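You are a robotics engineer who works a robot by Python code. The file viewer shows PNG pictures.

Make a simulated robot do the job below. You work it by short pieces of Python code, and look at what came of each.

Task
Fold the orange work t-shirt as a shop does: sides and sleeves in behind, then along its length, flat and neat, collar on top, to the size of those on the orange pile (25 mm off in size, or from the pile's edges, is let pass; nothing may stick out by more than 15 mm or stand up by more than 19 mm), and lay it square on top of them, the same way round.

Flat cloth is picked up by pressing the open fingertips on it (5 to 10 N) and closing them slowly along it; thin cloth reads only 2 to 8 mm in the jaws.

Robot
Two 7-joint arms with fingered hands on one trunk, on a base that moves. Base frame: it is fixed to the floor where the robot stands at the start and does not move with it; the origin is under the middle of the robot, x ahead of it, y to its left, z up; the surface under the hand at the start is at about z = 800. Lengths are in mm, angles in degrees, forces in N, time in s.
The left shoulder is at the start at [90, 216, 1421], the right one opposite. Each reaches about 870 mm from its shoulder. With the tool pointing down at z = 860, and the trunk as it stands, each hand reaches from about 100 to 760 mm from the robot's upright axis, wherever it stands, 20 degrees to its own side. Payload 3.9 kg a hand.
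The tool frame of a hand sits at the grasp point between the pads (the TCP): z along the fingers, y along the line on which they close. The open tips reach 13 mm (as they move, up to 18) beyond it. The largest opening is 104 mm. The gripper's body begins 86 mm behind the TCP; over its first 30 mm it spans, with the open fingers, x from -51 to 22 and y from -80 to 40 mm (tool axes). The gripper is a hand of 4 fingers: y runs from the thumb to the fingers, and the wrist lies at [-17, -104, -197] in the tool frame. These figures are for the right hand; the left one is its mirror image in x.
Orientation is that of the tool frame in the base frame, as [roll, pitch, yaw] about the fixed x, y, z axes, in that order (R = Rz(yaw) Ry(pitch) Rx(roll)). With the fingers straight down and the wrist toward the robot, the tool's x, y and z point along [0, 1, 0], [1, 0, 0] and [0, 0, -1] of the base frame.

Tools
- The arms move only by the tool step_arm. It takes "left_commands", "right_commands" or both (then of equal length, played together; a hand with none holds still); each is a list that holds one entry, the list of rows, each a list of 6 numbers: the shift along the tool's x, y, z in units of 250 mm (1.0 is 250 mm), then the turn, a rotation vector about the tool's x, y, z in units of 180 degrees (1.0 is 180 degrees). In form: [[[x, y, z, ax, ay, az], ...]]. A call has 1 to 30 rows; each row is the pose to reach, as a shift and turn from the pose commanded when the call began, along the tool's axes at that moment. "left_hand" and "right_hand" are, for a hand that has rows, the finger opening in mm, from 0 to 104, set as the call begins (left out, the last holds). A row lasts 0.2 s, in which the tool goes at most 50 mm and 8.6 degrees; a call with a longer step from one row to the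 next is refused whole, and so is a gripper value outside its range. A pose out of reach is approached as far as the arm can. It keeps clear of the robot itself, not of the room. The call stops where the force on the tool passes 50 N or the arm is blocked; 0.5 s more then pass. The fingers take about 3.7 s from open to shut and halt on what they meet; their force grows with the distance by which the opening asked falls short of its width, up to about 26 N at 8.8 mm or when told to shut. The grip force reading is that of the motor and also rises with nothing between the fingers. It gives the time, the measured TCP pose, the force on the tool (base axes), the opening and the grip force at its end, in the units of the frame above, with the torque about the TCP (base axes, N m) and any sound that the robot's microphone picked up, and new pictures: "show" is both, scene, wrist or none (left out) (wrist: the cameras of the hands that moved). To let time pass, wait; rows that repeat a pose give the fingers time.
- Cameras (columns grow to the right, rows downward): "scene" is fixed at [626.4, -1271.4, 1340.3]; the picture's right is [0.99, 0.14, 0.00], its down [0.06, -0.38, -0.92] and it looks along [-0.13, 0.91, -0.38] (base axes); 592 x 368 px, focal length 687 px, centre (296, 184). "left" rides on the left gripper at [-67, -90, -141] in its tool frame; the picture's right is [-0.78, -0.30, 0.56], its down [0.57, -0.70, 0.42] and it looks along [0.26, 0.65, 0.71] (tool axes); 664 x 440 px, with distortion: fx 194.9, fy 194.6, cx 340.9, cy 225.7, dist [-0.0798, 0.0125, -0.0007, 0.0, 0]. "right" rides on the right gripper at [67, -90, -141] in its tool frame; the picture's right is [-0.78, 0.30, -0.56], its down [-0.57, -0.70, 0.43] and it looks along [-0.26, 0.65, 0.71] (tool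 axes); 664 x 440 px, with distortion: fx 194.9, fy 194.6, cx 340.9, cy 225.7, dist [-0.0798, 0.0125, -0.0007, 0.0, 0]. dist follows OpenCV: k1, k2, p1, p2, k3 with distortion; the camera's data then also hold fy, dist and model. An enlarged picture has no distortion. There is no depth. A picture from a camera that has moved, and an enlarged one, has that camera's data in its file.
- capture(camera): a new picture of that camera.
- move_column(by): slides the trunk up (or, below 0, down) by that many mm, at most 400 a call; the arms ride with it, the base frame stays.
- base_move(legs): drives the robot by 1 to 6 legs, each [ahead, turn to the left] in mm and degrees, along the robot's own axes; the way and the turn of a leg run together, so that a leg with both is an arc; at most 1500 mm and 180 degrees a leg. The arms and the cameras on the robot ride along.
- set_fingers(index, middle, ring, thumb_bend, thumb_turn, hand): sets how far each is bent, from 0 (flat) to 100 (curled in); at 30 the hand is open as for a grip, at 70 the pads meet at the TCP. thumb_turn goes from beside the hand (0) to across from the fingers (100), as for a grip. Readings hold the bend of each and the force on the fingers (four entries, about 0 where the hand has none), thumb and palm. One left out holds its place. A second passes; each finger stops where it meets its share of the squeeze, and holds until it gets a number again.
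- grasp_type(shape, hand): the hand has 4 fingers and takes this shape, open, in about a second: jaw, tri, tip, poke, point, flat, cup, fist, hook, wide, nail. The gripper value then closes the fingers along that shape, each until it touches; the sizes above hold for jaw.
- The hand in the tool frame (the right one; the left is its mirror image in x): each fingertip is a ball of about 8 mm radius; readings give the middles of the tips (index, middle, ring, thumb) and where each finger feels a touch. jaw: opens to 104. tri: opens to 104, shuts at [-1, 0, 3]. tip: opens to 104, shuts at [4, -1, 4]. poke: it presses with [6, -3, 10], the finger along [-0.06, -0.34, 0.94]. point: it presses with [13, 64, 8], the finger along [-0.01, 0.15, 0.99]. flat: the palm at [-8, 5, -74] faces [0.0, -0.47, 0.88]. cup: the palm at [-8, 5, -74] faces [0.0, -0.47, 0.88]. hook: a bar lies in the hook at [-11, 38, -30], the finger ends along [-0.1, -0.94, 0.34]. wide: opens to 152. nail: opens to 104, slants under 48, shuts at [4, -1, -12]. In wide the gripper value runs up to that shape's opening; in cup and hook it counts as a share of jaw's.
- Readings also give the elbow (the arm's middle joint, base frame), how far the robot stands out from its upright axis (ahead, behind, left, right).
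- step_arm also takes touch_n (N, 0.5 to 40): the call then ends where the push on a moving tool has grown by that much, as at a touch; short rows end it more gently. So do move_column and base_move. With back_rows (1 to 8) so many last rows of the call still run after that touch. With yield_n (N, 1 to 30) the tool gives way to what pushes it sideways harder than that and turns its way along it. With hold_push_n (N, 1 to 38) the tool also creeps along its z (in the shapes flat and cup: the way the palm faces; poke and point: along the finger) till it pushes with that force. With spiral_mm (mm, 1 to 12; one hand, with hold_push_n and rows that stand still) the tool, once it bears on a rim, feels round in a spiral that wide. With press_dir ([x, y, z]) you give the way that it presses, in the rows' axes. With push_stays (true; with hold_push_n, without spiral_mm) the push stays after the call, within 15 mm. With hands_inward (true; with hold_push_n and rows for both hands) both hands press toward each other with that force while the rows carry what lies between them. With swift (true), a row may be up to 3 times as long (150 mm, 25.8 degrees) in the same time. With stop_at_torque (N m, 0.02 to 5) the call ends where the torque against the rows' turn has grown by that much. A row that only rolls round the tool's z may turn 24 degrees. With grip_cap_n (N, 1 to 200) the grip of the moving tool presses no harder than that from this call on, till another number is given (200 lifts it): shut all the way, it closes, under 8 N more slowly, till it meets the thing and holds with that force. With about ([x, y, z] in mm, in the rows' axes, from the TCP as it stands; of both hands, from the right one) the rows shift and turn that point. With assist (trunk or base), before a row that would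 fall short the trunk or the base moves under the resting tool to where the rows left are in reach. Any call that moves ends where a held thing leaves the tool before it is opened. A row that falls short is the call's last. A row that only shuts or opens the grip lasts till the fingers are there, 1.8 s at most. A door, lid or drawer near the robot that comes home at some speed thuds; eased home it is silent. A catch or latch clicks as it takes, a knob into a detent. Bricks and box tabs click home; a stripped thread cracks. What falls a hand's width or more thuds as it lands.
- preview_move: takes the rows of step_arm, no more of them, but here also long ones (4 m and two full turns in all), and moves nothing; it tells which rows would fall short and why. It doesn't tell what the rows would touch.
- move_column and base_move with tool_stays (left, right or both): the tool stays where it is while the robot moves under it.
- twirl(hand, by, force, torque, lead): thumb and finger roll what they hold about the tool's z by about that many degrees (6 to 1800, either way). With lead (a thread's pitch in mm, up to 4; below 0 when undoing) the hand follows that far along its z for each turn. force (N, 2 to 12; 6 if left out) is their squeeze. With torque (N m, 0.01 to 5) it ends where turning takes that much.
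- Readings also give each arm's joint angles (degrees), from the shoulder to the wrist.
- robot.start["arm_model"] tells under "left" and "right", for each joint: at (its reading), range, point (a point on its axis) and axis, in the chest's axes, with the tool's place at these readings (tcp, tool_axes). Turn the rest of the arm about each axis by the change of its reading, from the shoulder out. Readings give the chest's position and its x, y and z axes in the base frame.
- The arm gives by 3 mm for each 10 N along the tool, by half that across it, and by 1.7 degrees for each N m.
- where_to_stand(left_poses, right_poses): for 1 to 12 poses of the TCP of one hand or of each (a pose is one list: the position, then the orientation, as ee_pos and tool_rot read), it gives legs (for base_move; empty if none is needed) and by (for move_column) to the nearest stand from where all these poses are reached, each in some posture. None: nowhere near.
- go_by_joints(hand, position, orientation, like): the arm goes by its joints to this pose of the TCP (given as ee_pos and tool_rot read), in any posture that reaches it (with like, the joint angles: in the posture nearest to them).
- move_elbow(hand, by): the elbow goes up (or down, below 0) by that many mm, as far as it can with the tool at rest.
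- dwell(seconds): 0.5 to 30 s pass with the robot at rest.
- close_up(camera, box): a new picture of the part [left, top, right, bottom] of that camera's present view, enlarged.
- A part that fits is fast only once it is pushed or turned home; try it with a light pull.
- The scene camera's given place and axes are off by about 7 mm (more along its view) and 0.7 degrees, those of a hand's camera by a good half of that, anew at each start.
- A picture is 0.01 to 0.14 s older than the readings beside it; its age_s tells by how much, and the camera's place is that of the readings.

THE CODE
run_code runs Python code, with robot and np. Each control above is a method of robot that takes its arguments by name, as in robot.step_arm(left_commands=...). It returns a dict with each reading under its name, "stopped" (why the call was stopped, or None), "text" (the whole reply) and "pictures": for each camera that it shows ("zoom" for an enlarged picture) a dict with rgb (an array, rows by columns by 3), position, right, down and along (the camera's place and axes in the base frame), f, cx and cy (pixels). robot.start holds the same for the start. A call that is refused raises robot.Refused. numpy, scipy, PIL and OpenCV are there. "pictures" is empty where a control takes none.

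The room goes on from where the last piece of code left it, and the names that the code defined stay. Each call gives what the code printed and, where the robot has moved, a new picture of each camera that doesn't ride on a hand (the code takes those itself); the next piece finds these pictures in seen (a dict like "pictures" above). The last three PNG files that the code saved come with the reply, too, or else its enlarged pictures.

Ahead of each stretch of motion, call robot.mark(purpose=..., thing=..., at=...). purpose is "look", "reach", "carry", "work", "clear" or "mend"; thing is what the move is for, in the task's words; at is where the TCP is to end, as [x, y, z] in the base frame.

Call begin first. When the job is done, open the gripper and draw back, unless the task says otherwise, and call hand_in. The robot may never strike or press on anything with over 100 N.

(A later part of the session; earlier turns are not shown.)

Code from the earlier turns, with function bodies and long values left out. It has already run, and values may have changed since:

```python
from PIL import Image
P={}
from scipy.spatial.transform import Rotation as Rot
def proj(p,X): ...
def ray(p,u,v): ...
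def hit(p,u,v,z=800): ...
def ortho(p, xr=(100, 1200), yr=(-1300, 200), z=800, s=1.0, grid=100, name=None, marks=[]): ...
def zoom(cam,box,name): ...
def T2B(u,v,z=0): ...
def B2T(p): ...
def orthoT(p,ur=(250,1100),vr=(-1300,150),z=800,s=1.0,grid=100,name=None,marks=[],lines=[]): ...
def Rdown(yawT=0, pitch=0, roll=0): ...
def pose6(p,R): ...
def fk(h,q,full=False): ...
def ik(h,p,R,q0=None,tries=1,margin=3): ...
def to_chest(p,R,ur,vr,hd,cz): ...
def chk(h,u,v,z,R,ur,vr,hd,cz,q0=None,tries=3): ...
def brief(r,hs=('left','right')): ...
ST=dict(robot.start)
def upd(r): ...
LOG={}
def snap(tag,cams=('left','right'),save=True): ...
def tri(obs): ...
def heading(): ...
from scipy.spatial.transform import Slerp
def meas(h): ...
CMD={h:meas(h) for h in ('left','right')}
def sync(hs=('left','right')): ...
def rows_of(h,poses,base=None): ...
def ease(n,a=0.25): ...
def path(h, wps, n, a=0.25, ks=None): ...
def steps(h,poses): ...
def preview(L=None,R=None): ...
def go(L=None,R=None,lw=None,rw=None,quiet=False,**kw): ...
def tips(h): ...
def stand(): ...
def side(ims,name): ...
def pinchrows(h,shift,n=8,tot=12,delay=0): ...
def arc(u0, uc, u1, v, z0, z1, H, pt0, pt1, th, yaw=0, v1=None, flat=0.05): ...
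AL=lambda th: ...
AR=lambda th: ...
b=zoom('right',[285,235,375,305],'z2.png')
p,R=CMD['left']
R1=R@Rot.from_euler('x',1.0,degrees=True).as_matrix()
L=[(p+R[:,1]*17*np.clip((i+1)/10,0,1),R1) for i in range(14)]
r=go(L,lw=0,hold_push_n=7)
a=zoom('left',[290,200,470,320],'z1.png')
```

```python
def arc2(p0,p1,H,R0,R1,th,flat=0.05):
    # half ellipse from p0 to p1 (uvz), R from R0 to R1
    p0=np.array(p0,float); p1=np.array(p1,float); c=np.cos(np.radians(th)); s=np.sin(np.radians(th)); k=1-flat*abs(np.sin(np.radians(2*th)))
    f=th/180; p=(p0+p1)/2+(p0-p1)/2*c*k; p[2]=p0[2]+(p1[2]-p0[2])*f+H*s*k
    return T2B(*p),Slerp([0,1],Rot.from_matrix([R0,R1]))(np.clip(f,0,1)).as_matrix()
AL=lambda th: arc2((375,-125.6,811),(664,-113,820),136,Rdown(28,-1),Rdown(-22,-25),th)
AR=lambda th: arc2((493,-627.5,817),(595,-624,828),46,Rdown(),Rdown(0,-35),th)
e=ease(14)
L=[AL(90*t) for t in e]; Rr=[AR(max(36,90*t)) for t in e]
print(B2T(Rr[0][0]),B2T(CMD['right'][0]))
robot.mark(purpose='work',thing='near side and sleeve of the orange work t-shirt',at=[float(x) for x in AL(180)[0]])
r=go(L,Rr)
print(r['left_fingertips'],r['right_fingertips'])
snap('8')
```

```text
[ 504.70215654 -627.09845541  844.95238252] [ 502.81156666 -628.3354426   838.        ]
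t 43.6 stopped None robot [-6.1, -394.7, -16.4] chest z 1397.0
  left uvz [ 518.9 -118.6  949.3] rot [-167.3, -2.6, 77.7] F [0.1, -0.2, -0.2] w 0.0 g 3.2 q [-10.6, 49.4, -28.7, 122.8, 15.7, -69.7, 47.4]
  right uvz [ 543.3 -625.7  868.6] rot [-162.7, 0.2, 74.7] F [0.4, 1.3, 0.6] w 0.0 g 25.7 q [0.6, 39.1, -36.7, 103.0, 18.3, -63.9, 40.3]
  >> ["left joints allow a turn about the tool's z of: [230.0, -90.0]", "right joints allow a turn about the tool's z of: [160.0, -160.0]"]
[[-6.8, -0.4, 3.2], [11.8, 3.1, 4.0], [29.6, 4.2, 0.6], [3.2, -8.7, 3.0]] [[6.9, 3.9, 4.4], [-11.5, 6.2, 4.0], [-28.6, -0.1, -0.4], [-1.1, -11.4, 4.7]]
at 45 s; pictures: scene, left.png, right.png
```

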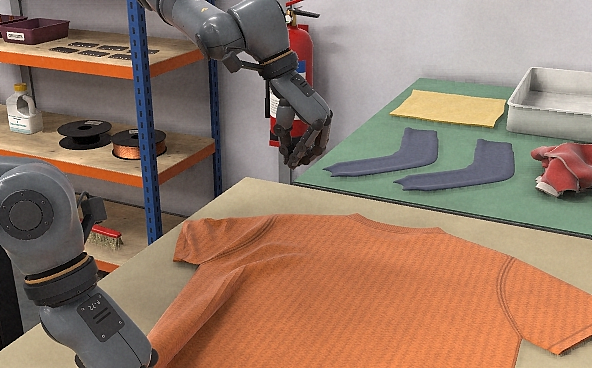

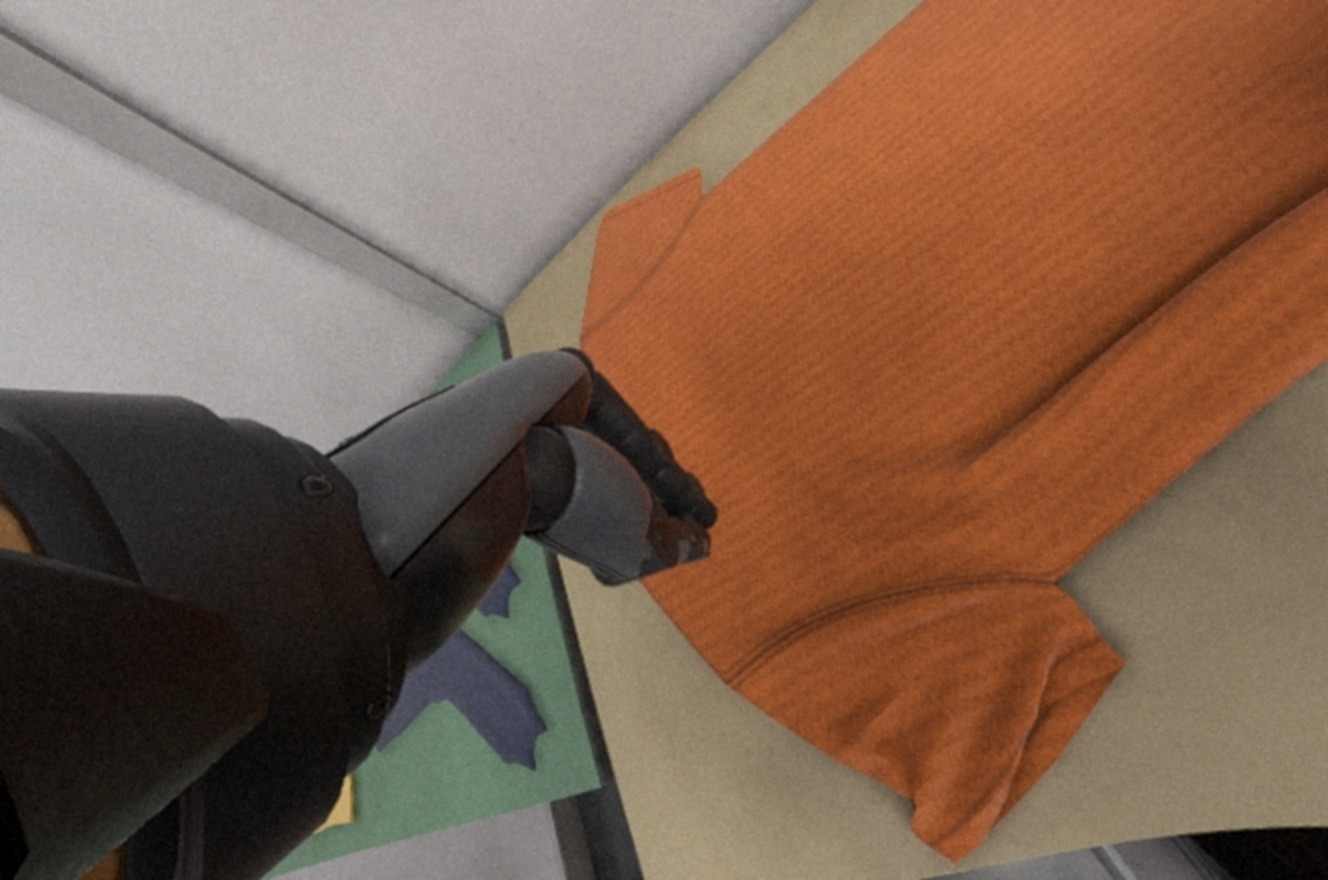

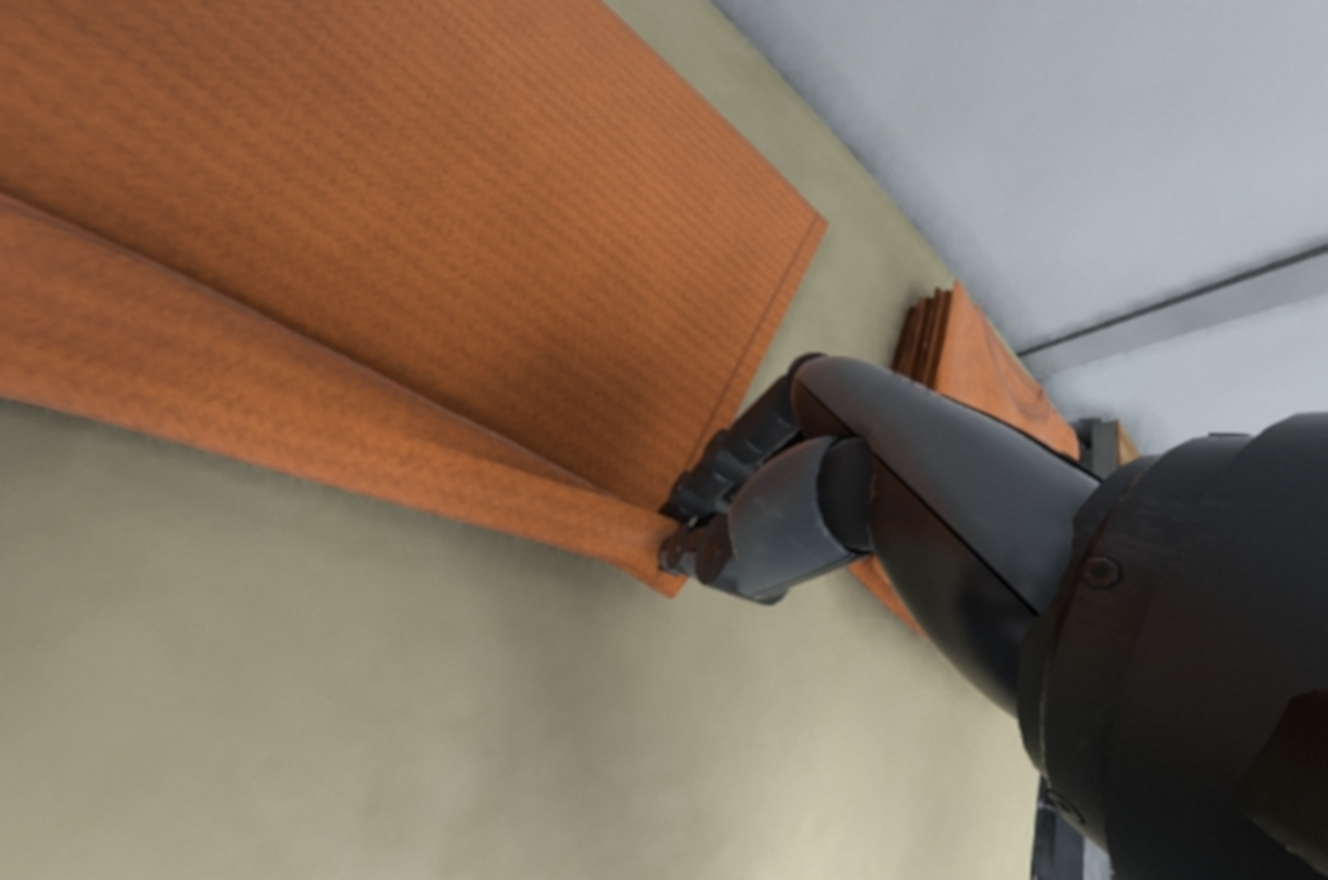

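```python
a=orthoT(P['left'],ur=(250,650),vr=(-400,100),s=1.5,grid=50,z=800); b=orthoT(seen['scene'],ur=(250,650),vr=(-400,100),s=1.5,grid=50,z=803)
side([a,b],'o.png')
a=zoom('left',[400,280,600,440],'z1.png'); b=zoom('right',[285,235,375,305],'z2.png'); c=zoom('scene',[160,190,300,280],'z3.png')
side([Image.fromarray(x['rgb']) for x in (a,c)],'z.png'); Image.fromarray(b['rgb']).save('z2b.png'); Image.open('o.png').save('o2.png')
```

```text
at 47 s; pictures: z.png, z2b.png, o2.png
```

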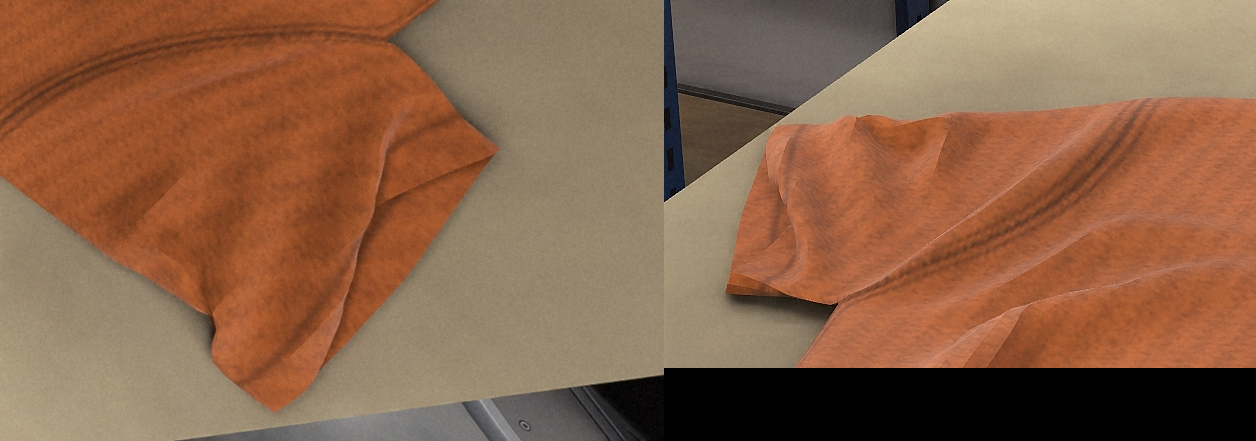

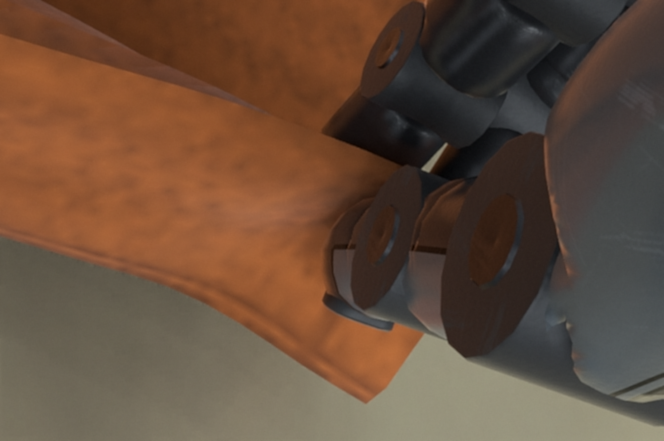

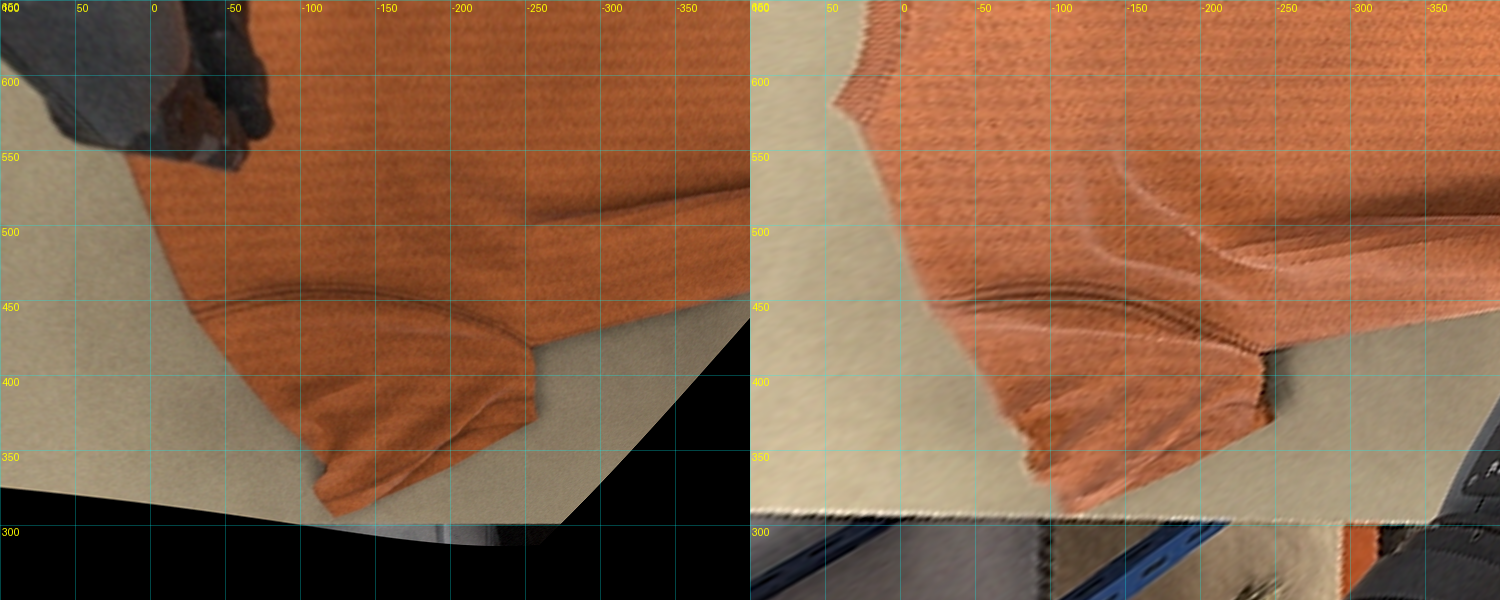

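```python
robot.mark(purpose='mend',thing='near sleeve of the orange work t-shirt',at=[float(x) for x in T2B(363,-117,810)])
L=path('left',[((385,-117,875),Rdown(23,-3)),((363,-117,817),Rdown(28,-1))],14)
r=go(L,lw=64,grip_cap_n=200)
r=go([CMD['left']]*5,hold_push_n=7)
print(tips('left'),r['left_wrist_torque'],r['right_wrist_force'])
a=zoom('left',[280,190,480,325],'z1.png')
```

```text
t 50.6 stopped None robot [-6.1, -394.7, -16.4] chest z 1397.1
  left uvz [ 362.1 -116.8  814.3] rot [-178.9, -0.1, 102.6] F [0.2, 0.1, 0.3] w 65.1 g 0.0 q [-41.8, 28.8, -30.3, 105.7, -41.6, -43.5, 87.0]
  >> ["left joints allow a turn about the tool's z of: [350.0, -60.0]"]
t 52.1 stopped None robot [-6.1, -394.7, -16.4] chest z 1397.3
  left uvz [ 363.  -116.8  810.4] rot [-179.3, -0.1, 102.5] F [-0.5, 0.7, 6.3] w 62.6 g 0.0 q [-41.5, 28.2, -30.2, 104.4, -42.9, -42.8, 87.7]
  >> ["left joints allow a turn about the tool's z of: [350.0, -60.0]"]
[[ 403.1 -106.4  806.3]
 [ 392.7  -88.6  806. ]
 [ 382.8  -69.   808.4]
 [ 326.7 -135.4  808.1]] [0.12, -0.1, 0.06] [0.4, 1.3, 0.6]
at 52 s; pictures: scene, z1.png
```

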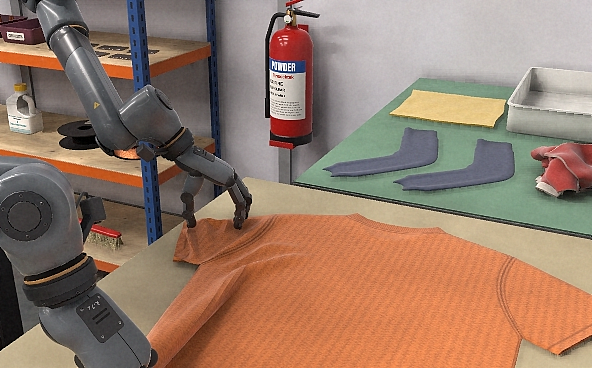

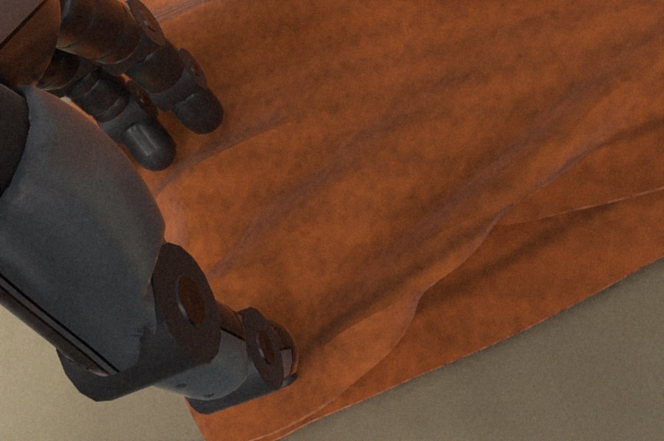

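```python
def gap(h):
    f=np.array(ST[h+'_fingertips']); return [round(float(np.linalg.norm(f[i]-f[3])),1) for i in range(3)]
p,R=CMD['left']; R1=Rdown(28,-0.4)
L=[(p+R1[:,1]*32*np.clip((i+1)/10,0,1),R1) for i in range(15)]
r=go(L,lw=0,hold_push_n=7)
print(r['left_fingertips'],gap('left'),gap('right'),tips('left'),r['left_wrist_torque'],r['right_wrist_force'])
a=zoom('left',[290,200,470,320],'z1.png'); c=zoom('scene',[160,170,320,270],'z3.png')
```

```text
t 55.6 stopped None robot [-6.2, -394.7, -16.4] chest z 1397.0
  left uvz [ 388.6 -102.8  809.2] rot [-179.1, 0.4, 102.6] F [-6.0, 0.0, 6.8] w 0.0 g 26.1 q [-37.6, 29.2, -28.9, 103.3, -37.0, -43.0, 84.7]
  >> ["left joints allow a turn about the tool's z of: [350.0, -70.0]"]
[[-6.8, -1.8, 1.9], [10.3, -1.0, 2.4], [28.7, 0.2, 0.4], [2.5, -20.2, 2.4]] [20.6, 20.7, 33.3] [17.3, 20.5, 30.2] [[ 390.1 -109.7  807.4]
 [ 382.8  -94.2  806.7]
 [ 375.3  -77.4  808.6]
 [ 369.5 -110.1  807.1]] [-0.01, 0.19, 0.06] [0.6, 2.3, 0.4]
at 56 s; pictures: scene, z1.png, z3.png
```

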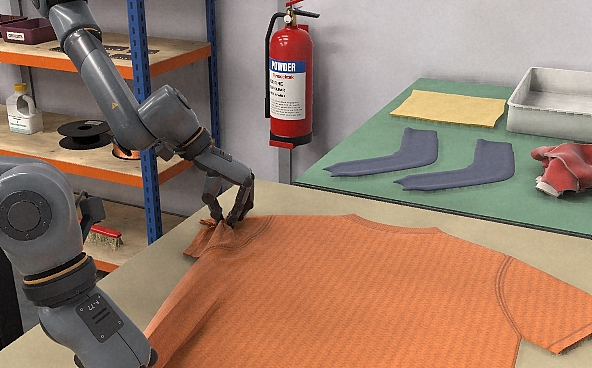

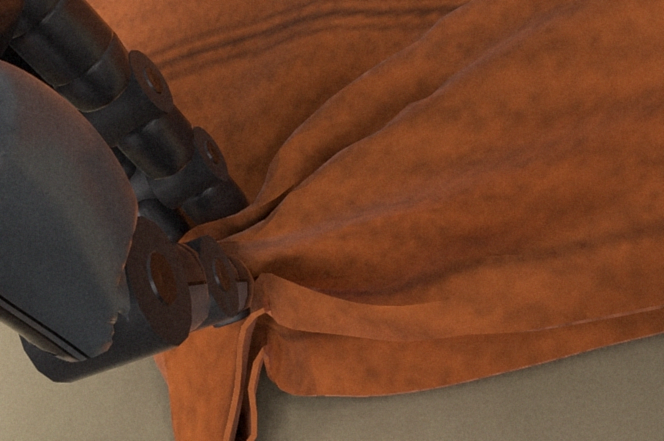

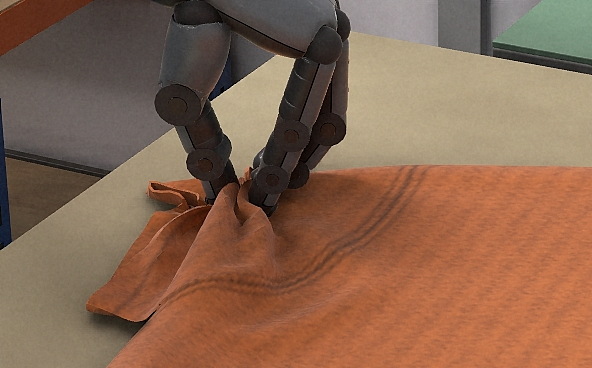

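```python
robot.mark(purpose='work',thing='near side and sleeve of the orange work t-shirt',at=[float(x) for x in T2B(655,-115,822)])
L=path('left',[((396,-113,835),Rdown(25,-2)),((432,-122,888),Rdown(17,-6))],9)
r=go(L)
print(r['left_fingertips'],gap('left'),gap('right'),r['right_wrist_force'])
a=zoom('left',[290,200,470,320],'z1.png'); c=zoom('scene',[140,120,380,270],'z3.png')
```

```text
t 58.0 stopped stopped in row 9 (left hand): the held thing left the tool; the commanded pose is now the measured one robot [-6.0, -394.7, -16.5] chest z 1397.3
  left uvz [ 434.4 -121.6  886. ] rot [-174.4, -0.2, 91.6] F [0.5, -0.1, 0.1] w 0.0 g 26.0 q [-31.4, 39.8, -30.2, 120.3, -14.2, -55.7, 65.2]
  >> ["left joints allow a turn about the tool's z of: [70.0, -100.0]", 'stopped in row 9 (left hand): the held thing left the tool; the commanded pose is now the measured one']
[[-5.7, -9.0, -0.9], [9.8, 0.1, 2.7], [29.0, 1.0, 0.1], [4.8, -7.4, -0.1]] [10.7, 9.4, 25.6] [17.3, 20.5, 30.7] [0.7, 1.2, 0.6]
at 58 s; pictures: scene, z1.png, z3.png
```

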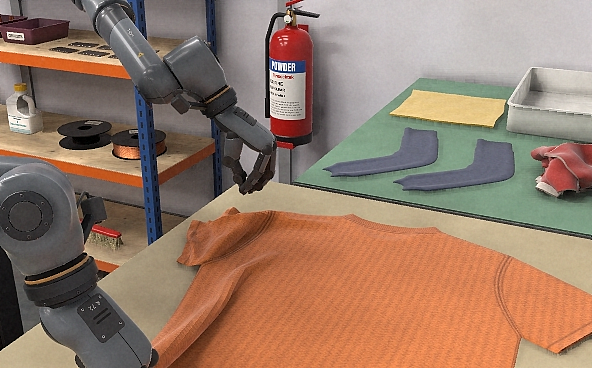

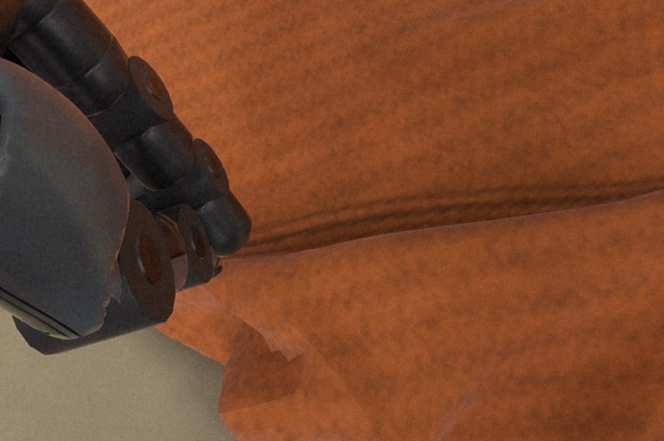

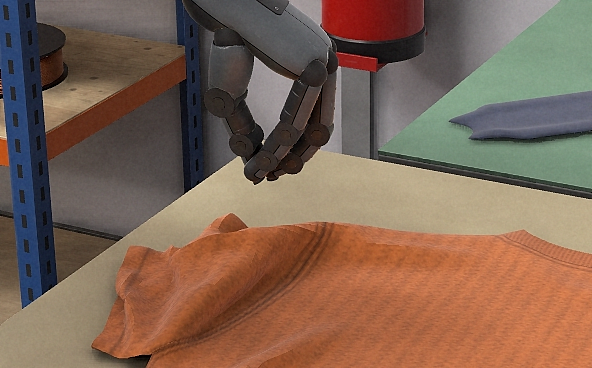

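```python
print(ST['left_finger forces'],ST['left_bend'],ST['right_bend'],ST['right_finger forces'])
snap('9',cams=('left',),save=False)
a=orthoT(P['left'],ur=(250,650),vr=(-400,100),s=1.5,grid=50,z=800); b=orthoT(seen['scene'],ur=(250,650),vr=(-400,100),s=1.5,grid=50,z=803)
side([a,b],'o.png')
a=zoom('left',[320,230,560,400],'z1.png'); c=zoom('scene',[165,190,305,280],'z3.png'); d=zoom('scene',[215,140,295,200],'z3.png'); e_=zoom('left',[315,235,385,290],'z3.png')
LOG['9_zl']=a; LOG['9_zs']=c
side([Image.fromarray(x['rgb']) for x in (a,c)],'z.png'); side([Image.fromarray(x['rgb']) for x in (e_,d)],'zz.png'); Image.open('o.png').save('o2.png')
```

```text
[0.1, 0.0, 0.0, 0.1, 0.1, 0.1] [74.0, 72.0, 72.0, 67.0, 100.0] [70.0, 70.0, 72.0, 70.0, 100.0] [0.1, 0.0, 0.1, 0.0, 0.0, 0.0]
at 58 s; pictures: z.png, zz.png, o2.png
```

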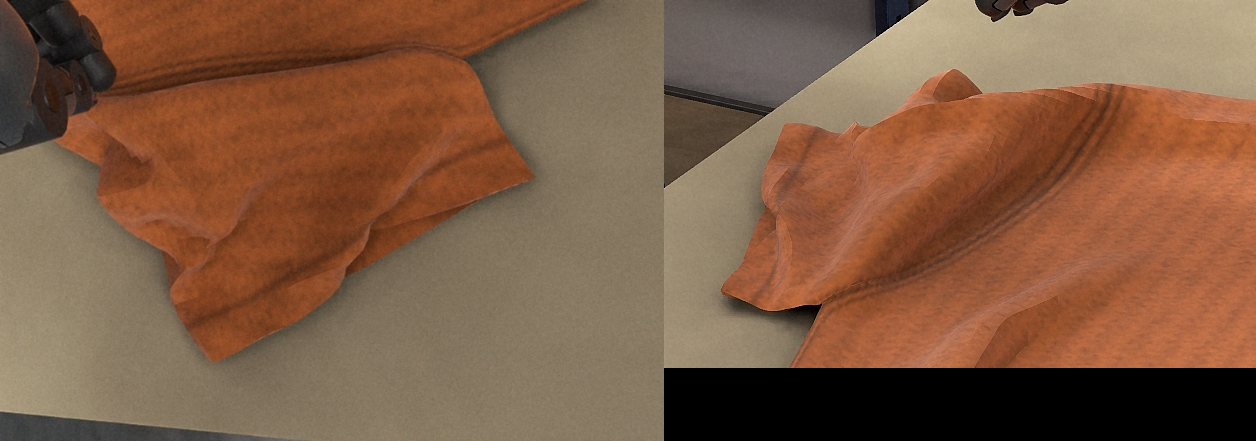

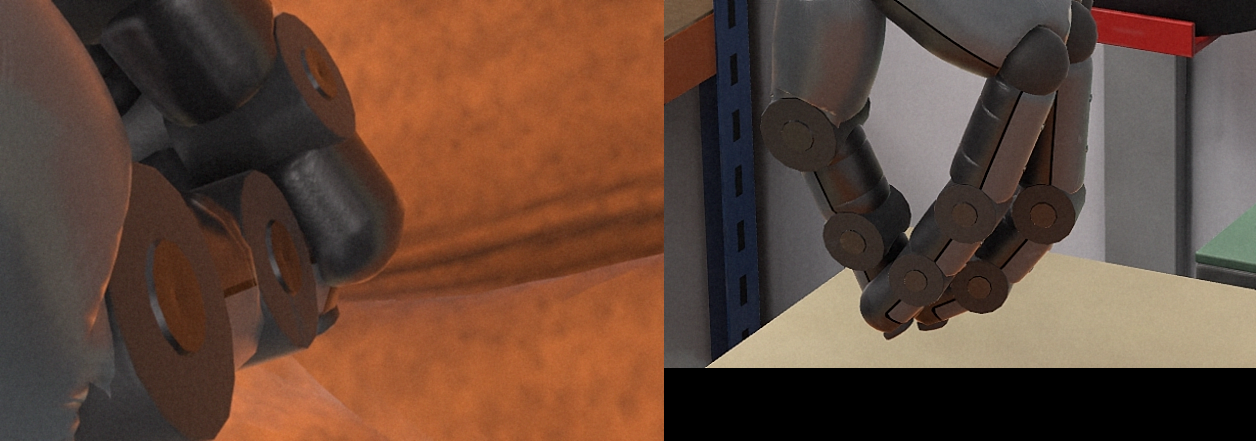

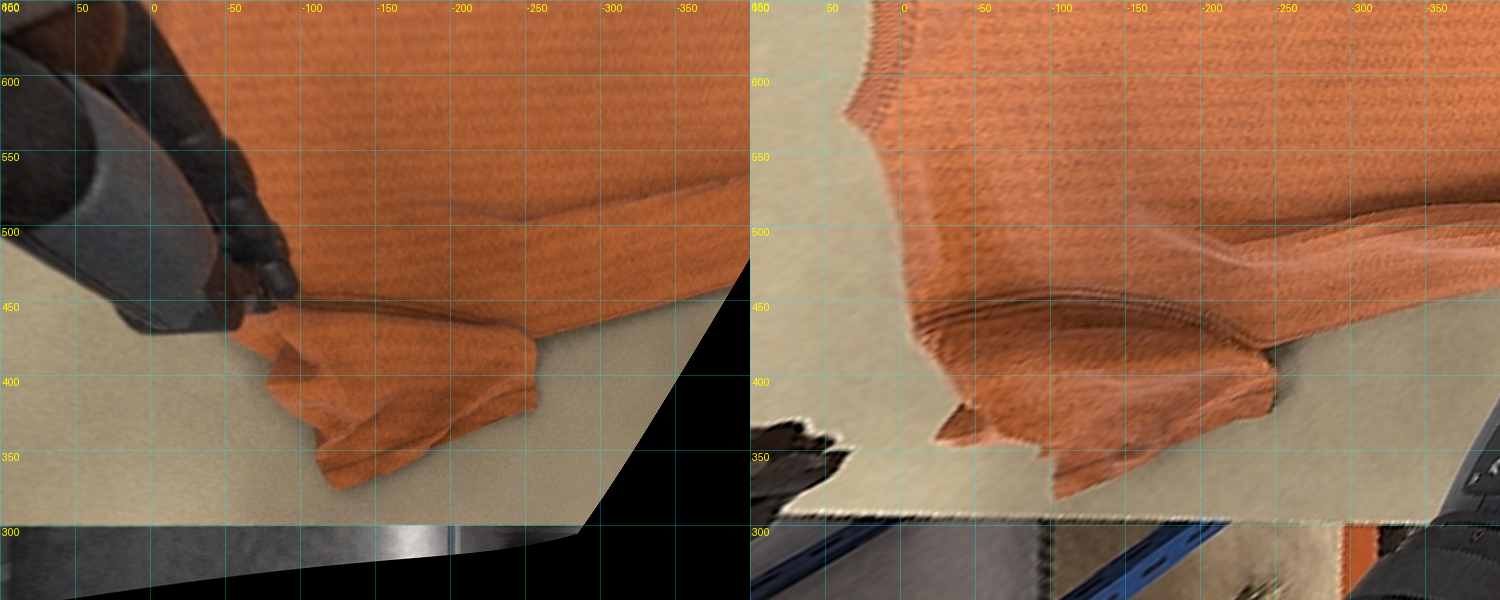

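```python
robot.mark(purpose='mend',thing='near sleeve of the orange work t-shirt',at=[float(x) for x in T2B(352,-148,810)])
L=path('left',[((390,-135,855),Rdown(23,4)),((377,-139,817),Rdown(25,6))],12)
r=go(L,lw=58)
r=go([CMD['left']]*4,hold_push_n=4)
print(tips('left'),r['left_wrist_torque'])
p,R=CMD['left']; d=T2B(-25,-9,0)
L=[(p+d*t,R) for t in ease(7)]
r=go(L,hold_push_n=4)
print(tips('left'),r['left_wrist_torque'],r['right_wrist_force'])
a=zoom('left',[280,170,520,330],'z1.png'); c=zoom('scene',[160,170,320,270],'z3.png')
```

```text
t 61.1 stopped None robot [-6.1, -394.7, -16.4] chest z 1397.4
  left uvz [ 376.5 -139.2  817.1] rot [174.2, 0.3, 99.4] F [0.3, 0.0, 0.5] w 58.2 g 0.0 q [-42.2, 24.2, -30.3, 101.6, -57.5, -39.2, 94.2]
  >> ["left joints allow a turn about the tool's z of: [360.0, -50.0]"]
t 62.4 stopped None robot [-6.1, -394.7, -16.4] chest z 1397.4
  left uvz [ 376.7 -138.9  814.4] rot [174.3, 0.2, 99.4] F [0.1, 0.1, 2.7] w 58.0 g 0.1 q [-41.8, 24.1, -30.3, 101.0, -57.2, -39.1, 94.2]
  >> ["left joints allow a turn about the tool's z of: [360.0, -50.0]"]
[[ 414.2 -133.2  813.7]
 [ 404.7 -114.   814.1]
 [ 396.1  -93.8  817.9]
 [ 342.6 -155.   807.9]] [0.01, 0.15, 0.01]
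t 64.3 stopped None robot [-6.1, -394.7, -16.4] chest z 1397.4
  left uvz [ 353.6 -147.   814.5] rot [174.3, 0.2, 99.8] F [2.5, 1.0, 6.7] w 57.1 g 0.1 q [-45.2, 23.5, -30.8, 101.3, -62.3, -38.6, 97.9]
  >> ["left joints allow a turn about the tool's z of: [360.0, -50.0]"]
[[ 391.1 -140.9  813.8]
 [ 381.5 -121.8  814.2]
 [ 372.7 -101.7  818. ]
 [ 320.4 -161.7  807.2]] [-0.03, 0.25, -0.04] [0.8, 1.1, 0.8]
at 64 s; pictures: scene, z1.png, z3.png
```

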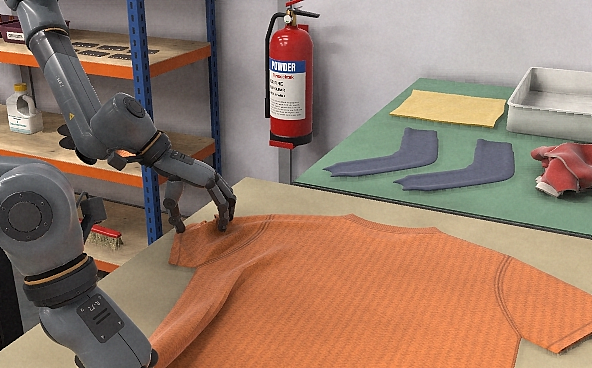

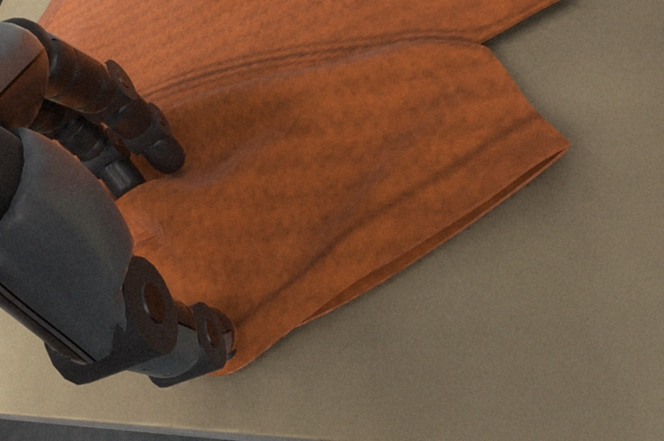

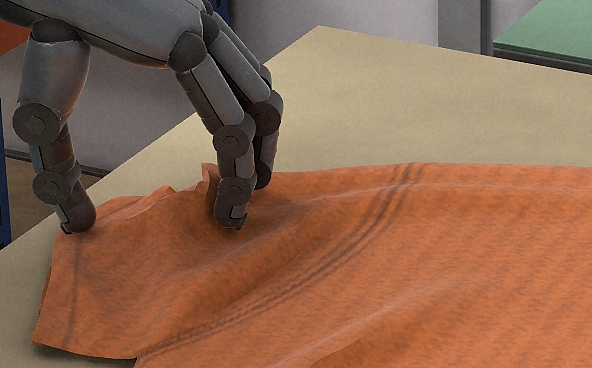

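```python
L=path('left',[((355,-146.5,811),Rdown(25,-0.7))],3)
r=go(L+[L[-1]]*3,hold_push_n=6)
print(tips('left'),r['left_wrist_torque'])
p,R=CMD['left']
L=[(p+R[:,1]*12*np.clip((i+1)/6,0,1),R) for i in range(14)]
r=go(L,lw=0,hold_push_n=6)
print(r['left_fingertips'],gap('left'),tips('left'),r['left_wrist_torque'],r['right_wrist_force'])
a=zoom('left',[290,200,470,320],'z1.png'); c=zoom('scene',[160,170,320,270],'z3.png')
```

```text
t 66.0 stopped None robot [-6.1, -394.7, -16.4] chest z 1397.4
  left uvz [ 354.6 -147.3  810.1] rot [-179.8, -0.1, 99.4] F [1.5, 0.4, 4.1] w 39.3 g 1.1 q [-43.1, 24.9, -31.8, 104.1, -48.1, -41.6, 86.5]
  >> ["left joints allow a turn about the tool's z of: [360.0, -50.0]"]
[[ 382.2 -144.5  805.9]
 [ 374.4 -125.9  807.4]
 [ 361.6 -109.6  809. ]
 [ 329.3 -159.1  808.1]] [-0.01, -0.03, -0.02]
t 69.2 stopped None robot [-6.1, -394.7, -16.4] chest z 1397.3
  left uvz [ 364.7 -142.3  810.6] rot [-179.7, 0.0, 99.4] F [-0.1, -0.6, 5.6] w 5.7 g 26.1 q [-41.6, 25.1, -31.3, 104.0, -45.8, -41.8, 85.1]
  >> ["left joints allow a turn about the tool's z of: [350.0, -50.0]"]
[[-8.0, 11.0, 3.4], [11.2, 10.6, 3.8], [29.9, 4.4, 0.9], [-1.4, -5.2, 0.4]] [17.7, 20.5, 32.7] [[ 378.  -144.9  807.1]
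 [ 369.6 -127.7  806.7]
 [ 356.1 -113.3  809.7]
 [ 360.5 -145.7  810.2]] [-0.03, -0.02, -0.03] [0.7, 1.2, 0.8]
at 70 s; pictures: scene, z1.png, z3.png
```

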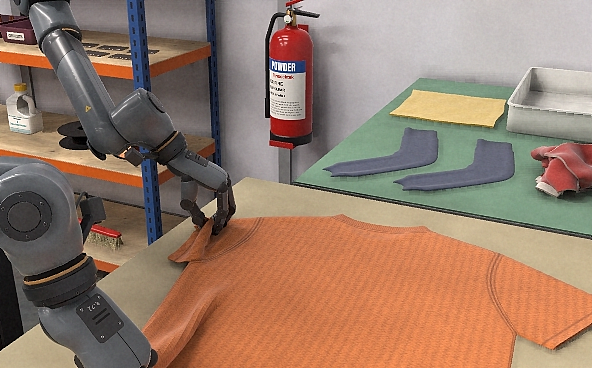

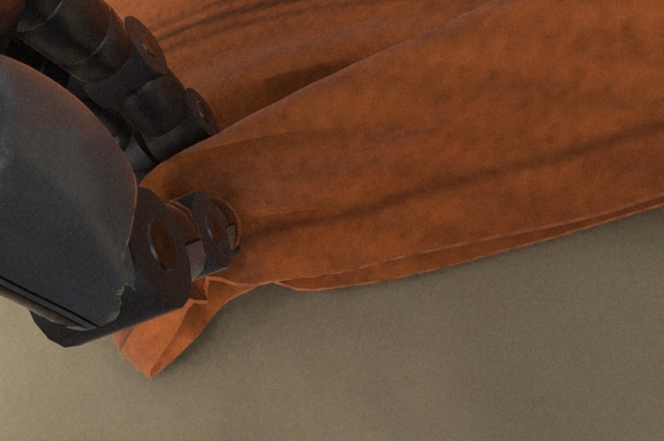

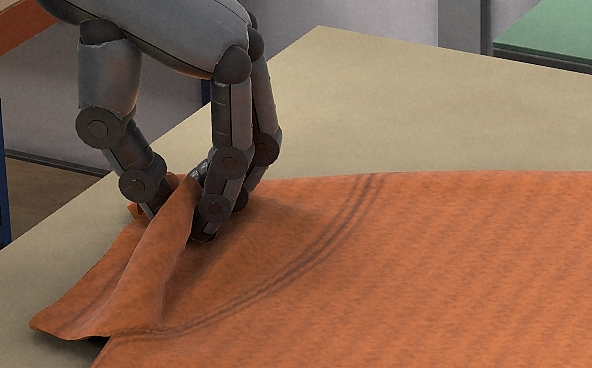

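```python
robot.mark(purpose='work',thing='near side and sleeve of the orange work t-shirt',at=[float(x) for x in T2B(630,-125,822)])
L=path('left',[((378,-141,845),Rdown(23,-2))],8)
r=go(L)
print(r['left_fingertips'],gap('left'),r['right_wrist_force'])
a=zoom('left',[290,200,470,320],'z1.png'); c=zoom('scene',[160,150,320,270],'z3.png')
orthoT(robot.capture(camera='scene')['pictures']['scene'],vr=(-700,150),z=803,s=1.2,grid=50,name='o_scene.png')
```

```text
t 71.9 stopped None robot [-6.2, -394.7, -16.4] chest z 1397.4
  left uvz [ 373.9 -138.5  838.4] rot [-177.6, -0.2, 98.1] F [-3.2, 4.8, -6.5] w 2.5 g 25.8 q [-41.3, 28.5, -31.5, 111.5, -36.6, -46.9, 77.0]
  >> ["left joints allow a turn about the tool's z of: [350.0, -60.0]"]
[[-8.4, 8.8, 4.0], [10.9, 9.5, 5.2], [30.3, 3.4, 1.1], [0.5, -7.6, 0.7]] [18.9, 20.5, 31.8] [0.9, 1.3, 0.8]
at 72 s; pictures: scene, z1.png, z3.png, o_scene.png
```

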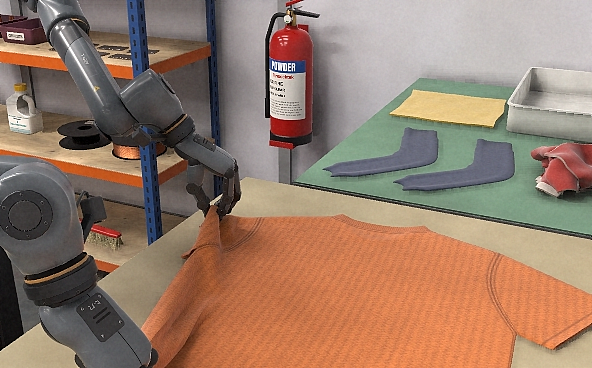

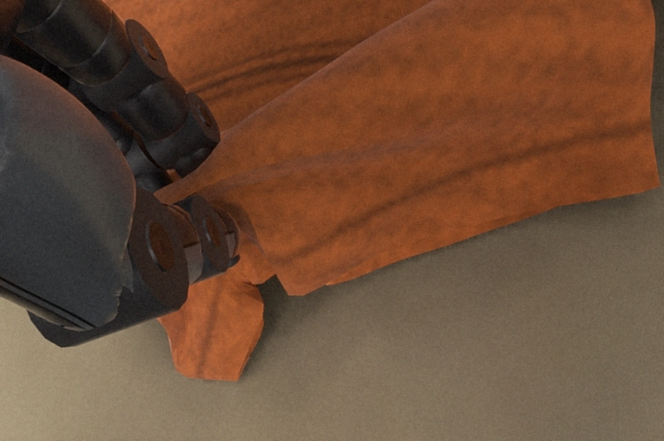

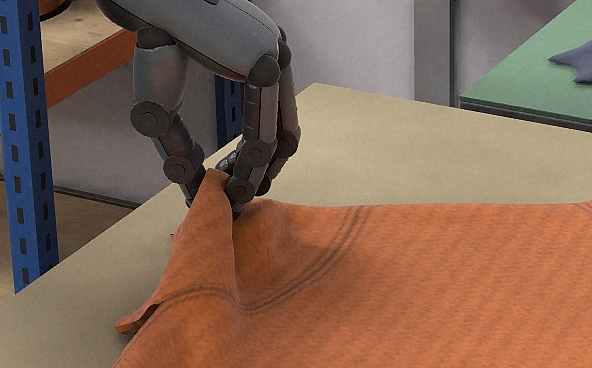

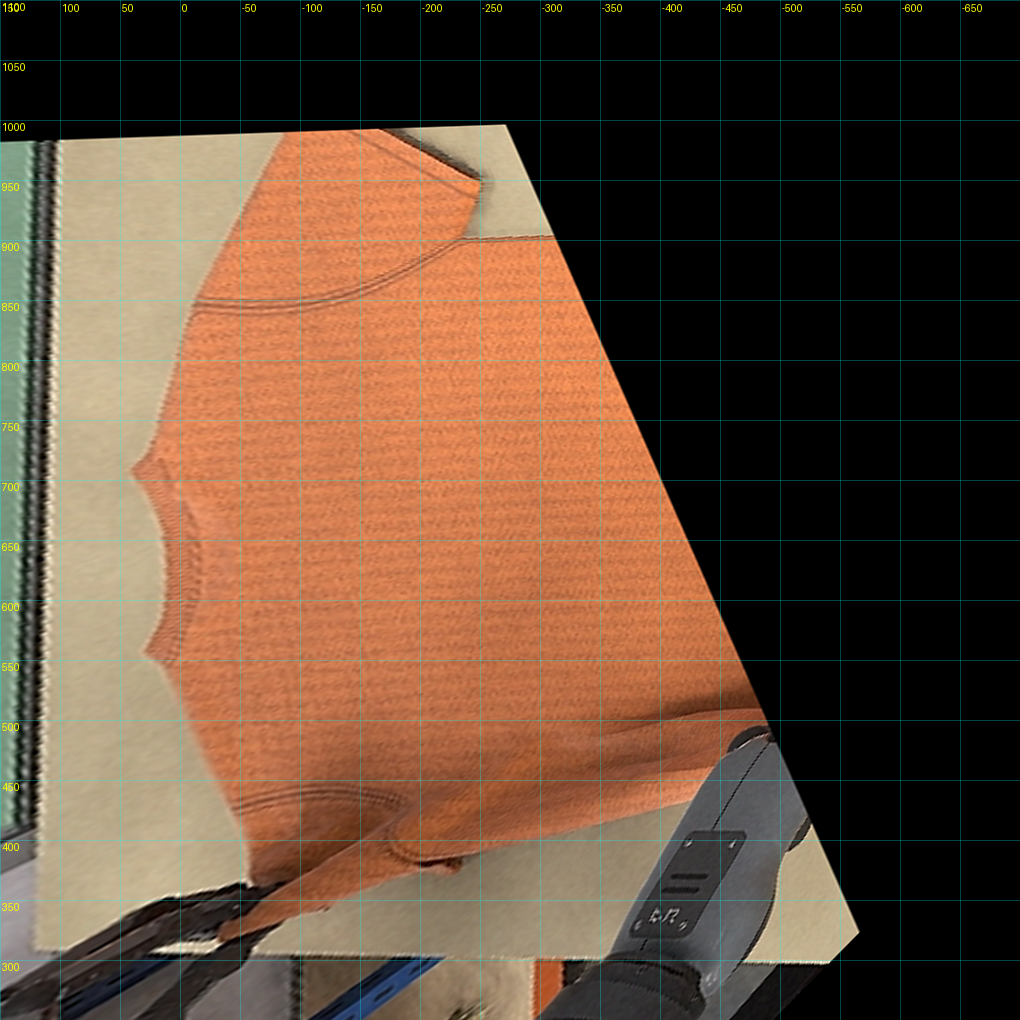

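```python
F=np.array(ST['left_wrist_force']); Tq=np.array(ST['left_wrist_torque'])
print('F uvz',B2T(F),'torque',B2T(Tq),'line offset mm',B2T(np.cross(F,Tq)/(F@F)*1000))
a=zoom('left',[310,250,410,320],'z1.png'); c=zoom('scene',[175,190,260,260],'z3.png')
LOG['10_zl']=a; LOG['10_zs']=c
for k in (a,c):
    pass
def gam(p,g=0.6,s=2): 
    im=Image.fromarray((255*(p['rgb']/255.)**g).astype(np.uint8)); return im.resize((int(im.width*s),int(im.height*s)),Image.LANCZOS)
gam(a).save('z1.png'); gam(c,0.8).save('z3.png')
snap('10',cams=('left',))
```

```text
F uvz [-4.35977466  3.77787836 -6.5       ] torque [-0.02990415  0.03325269  0.03      ] line offset mm [ 4.36222509  4.30517983 -0.42367271]
at 72 s; pictures: z1.png, z3.png, left.png
```

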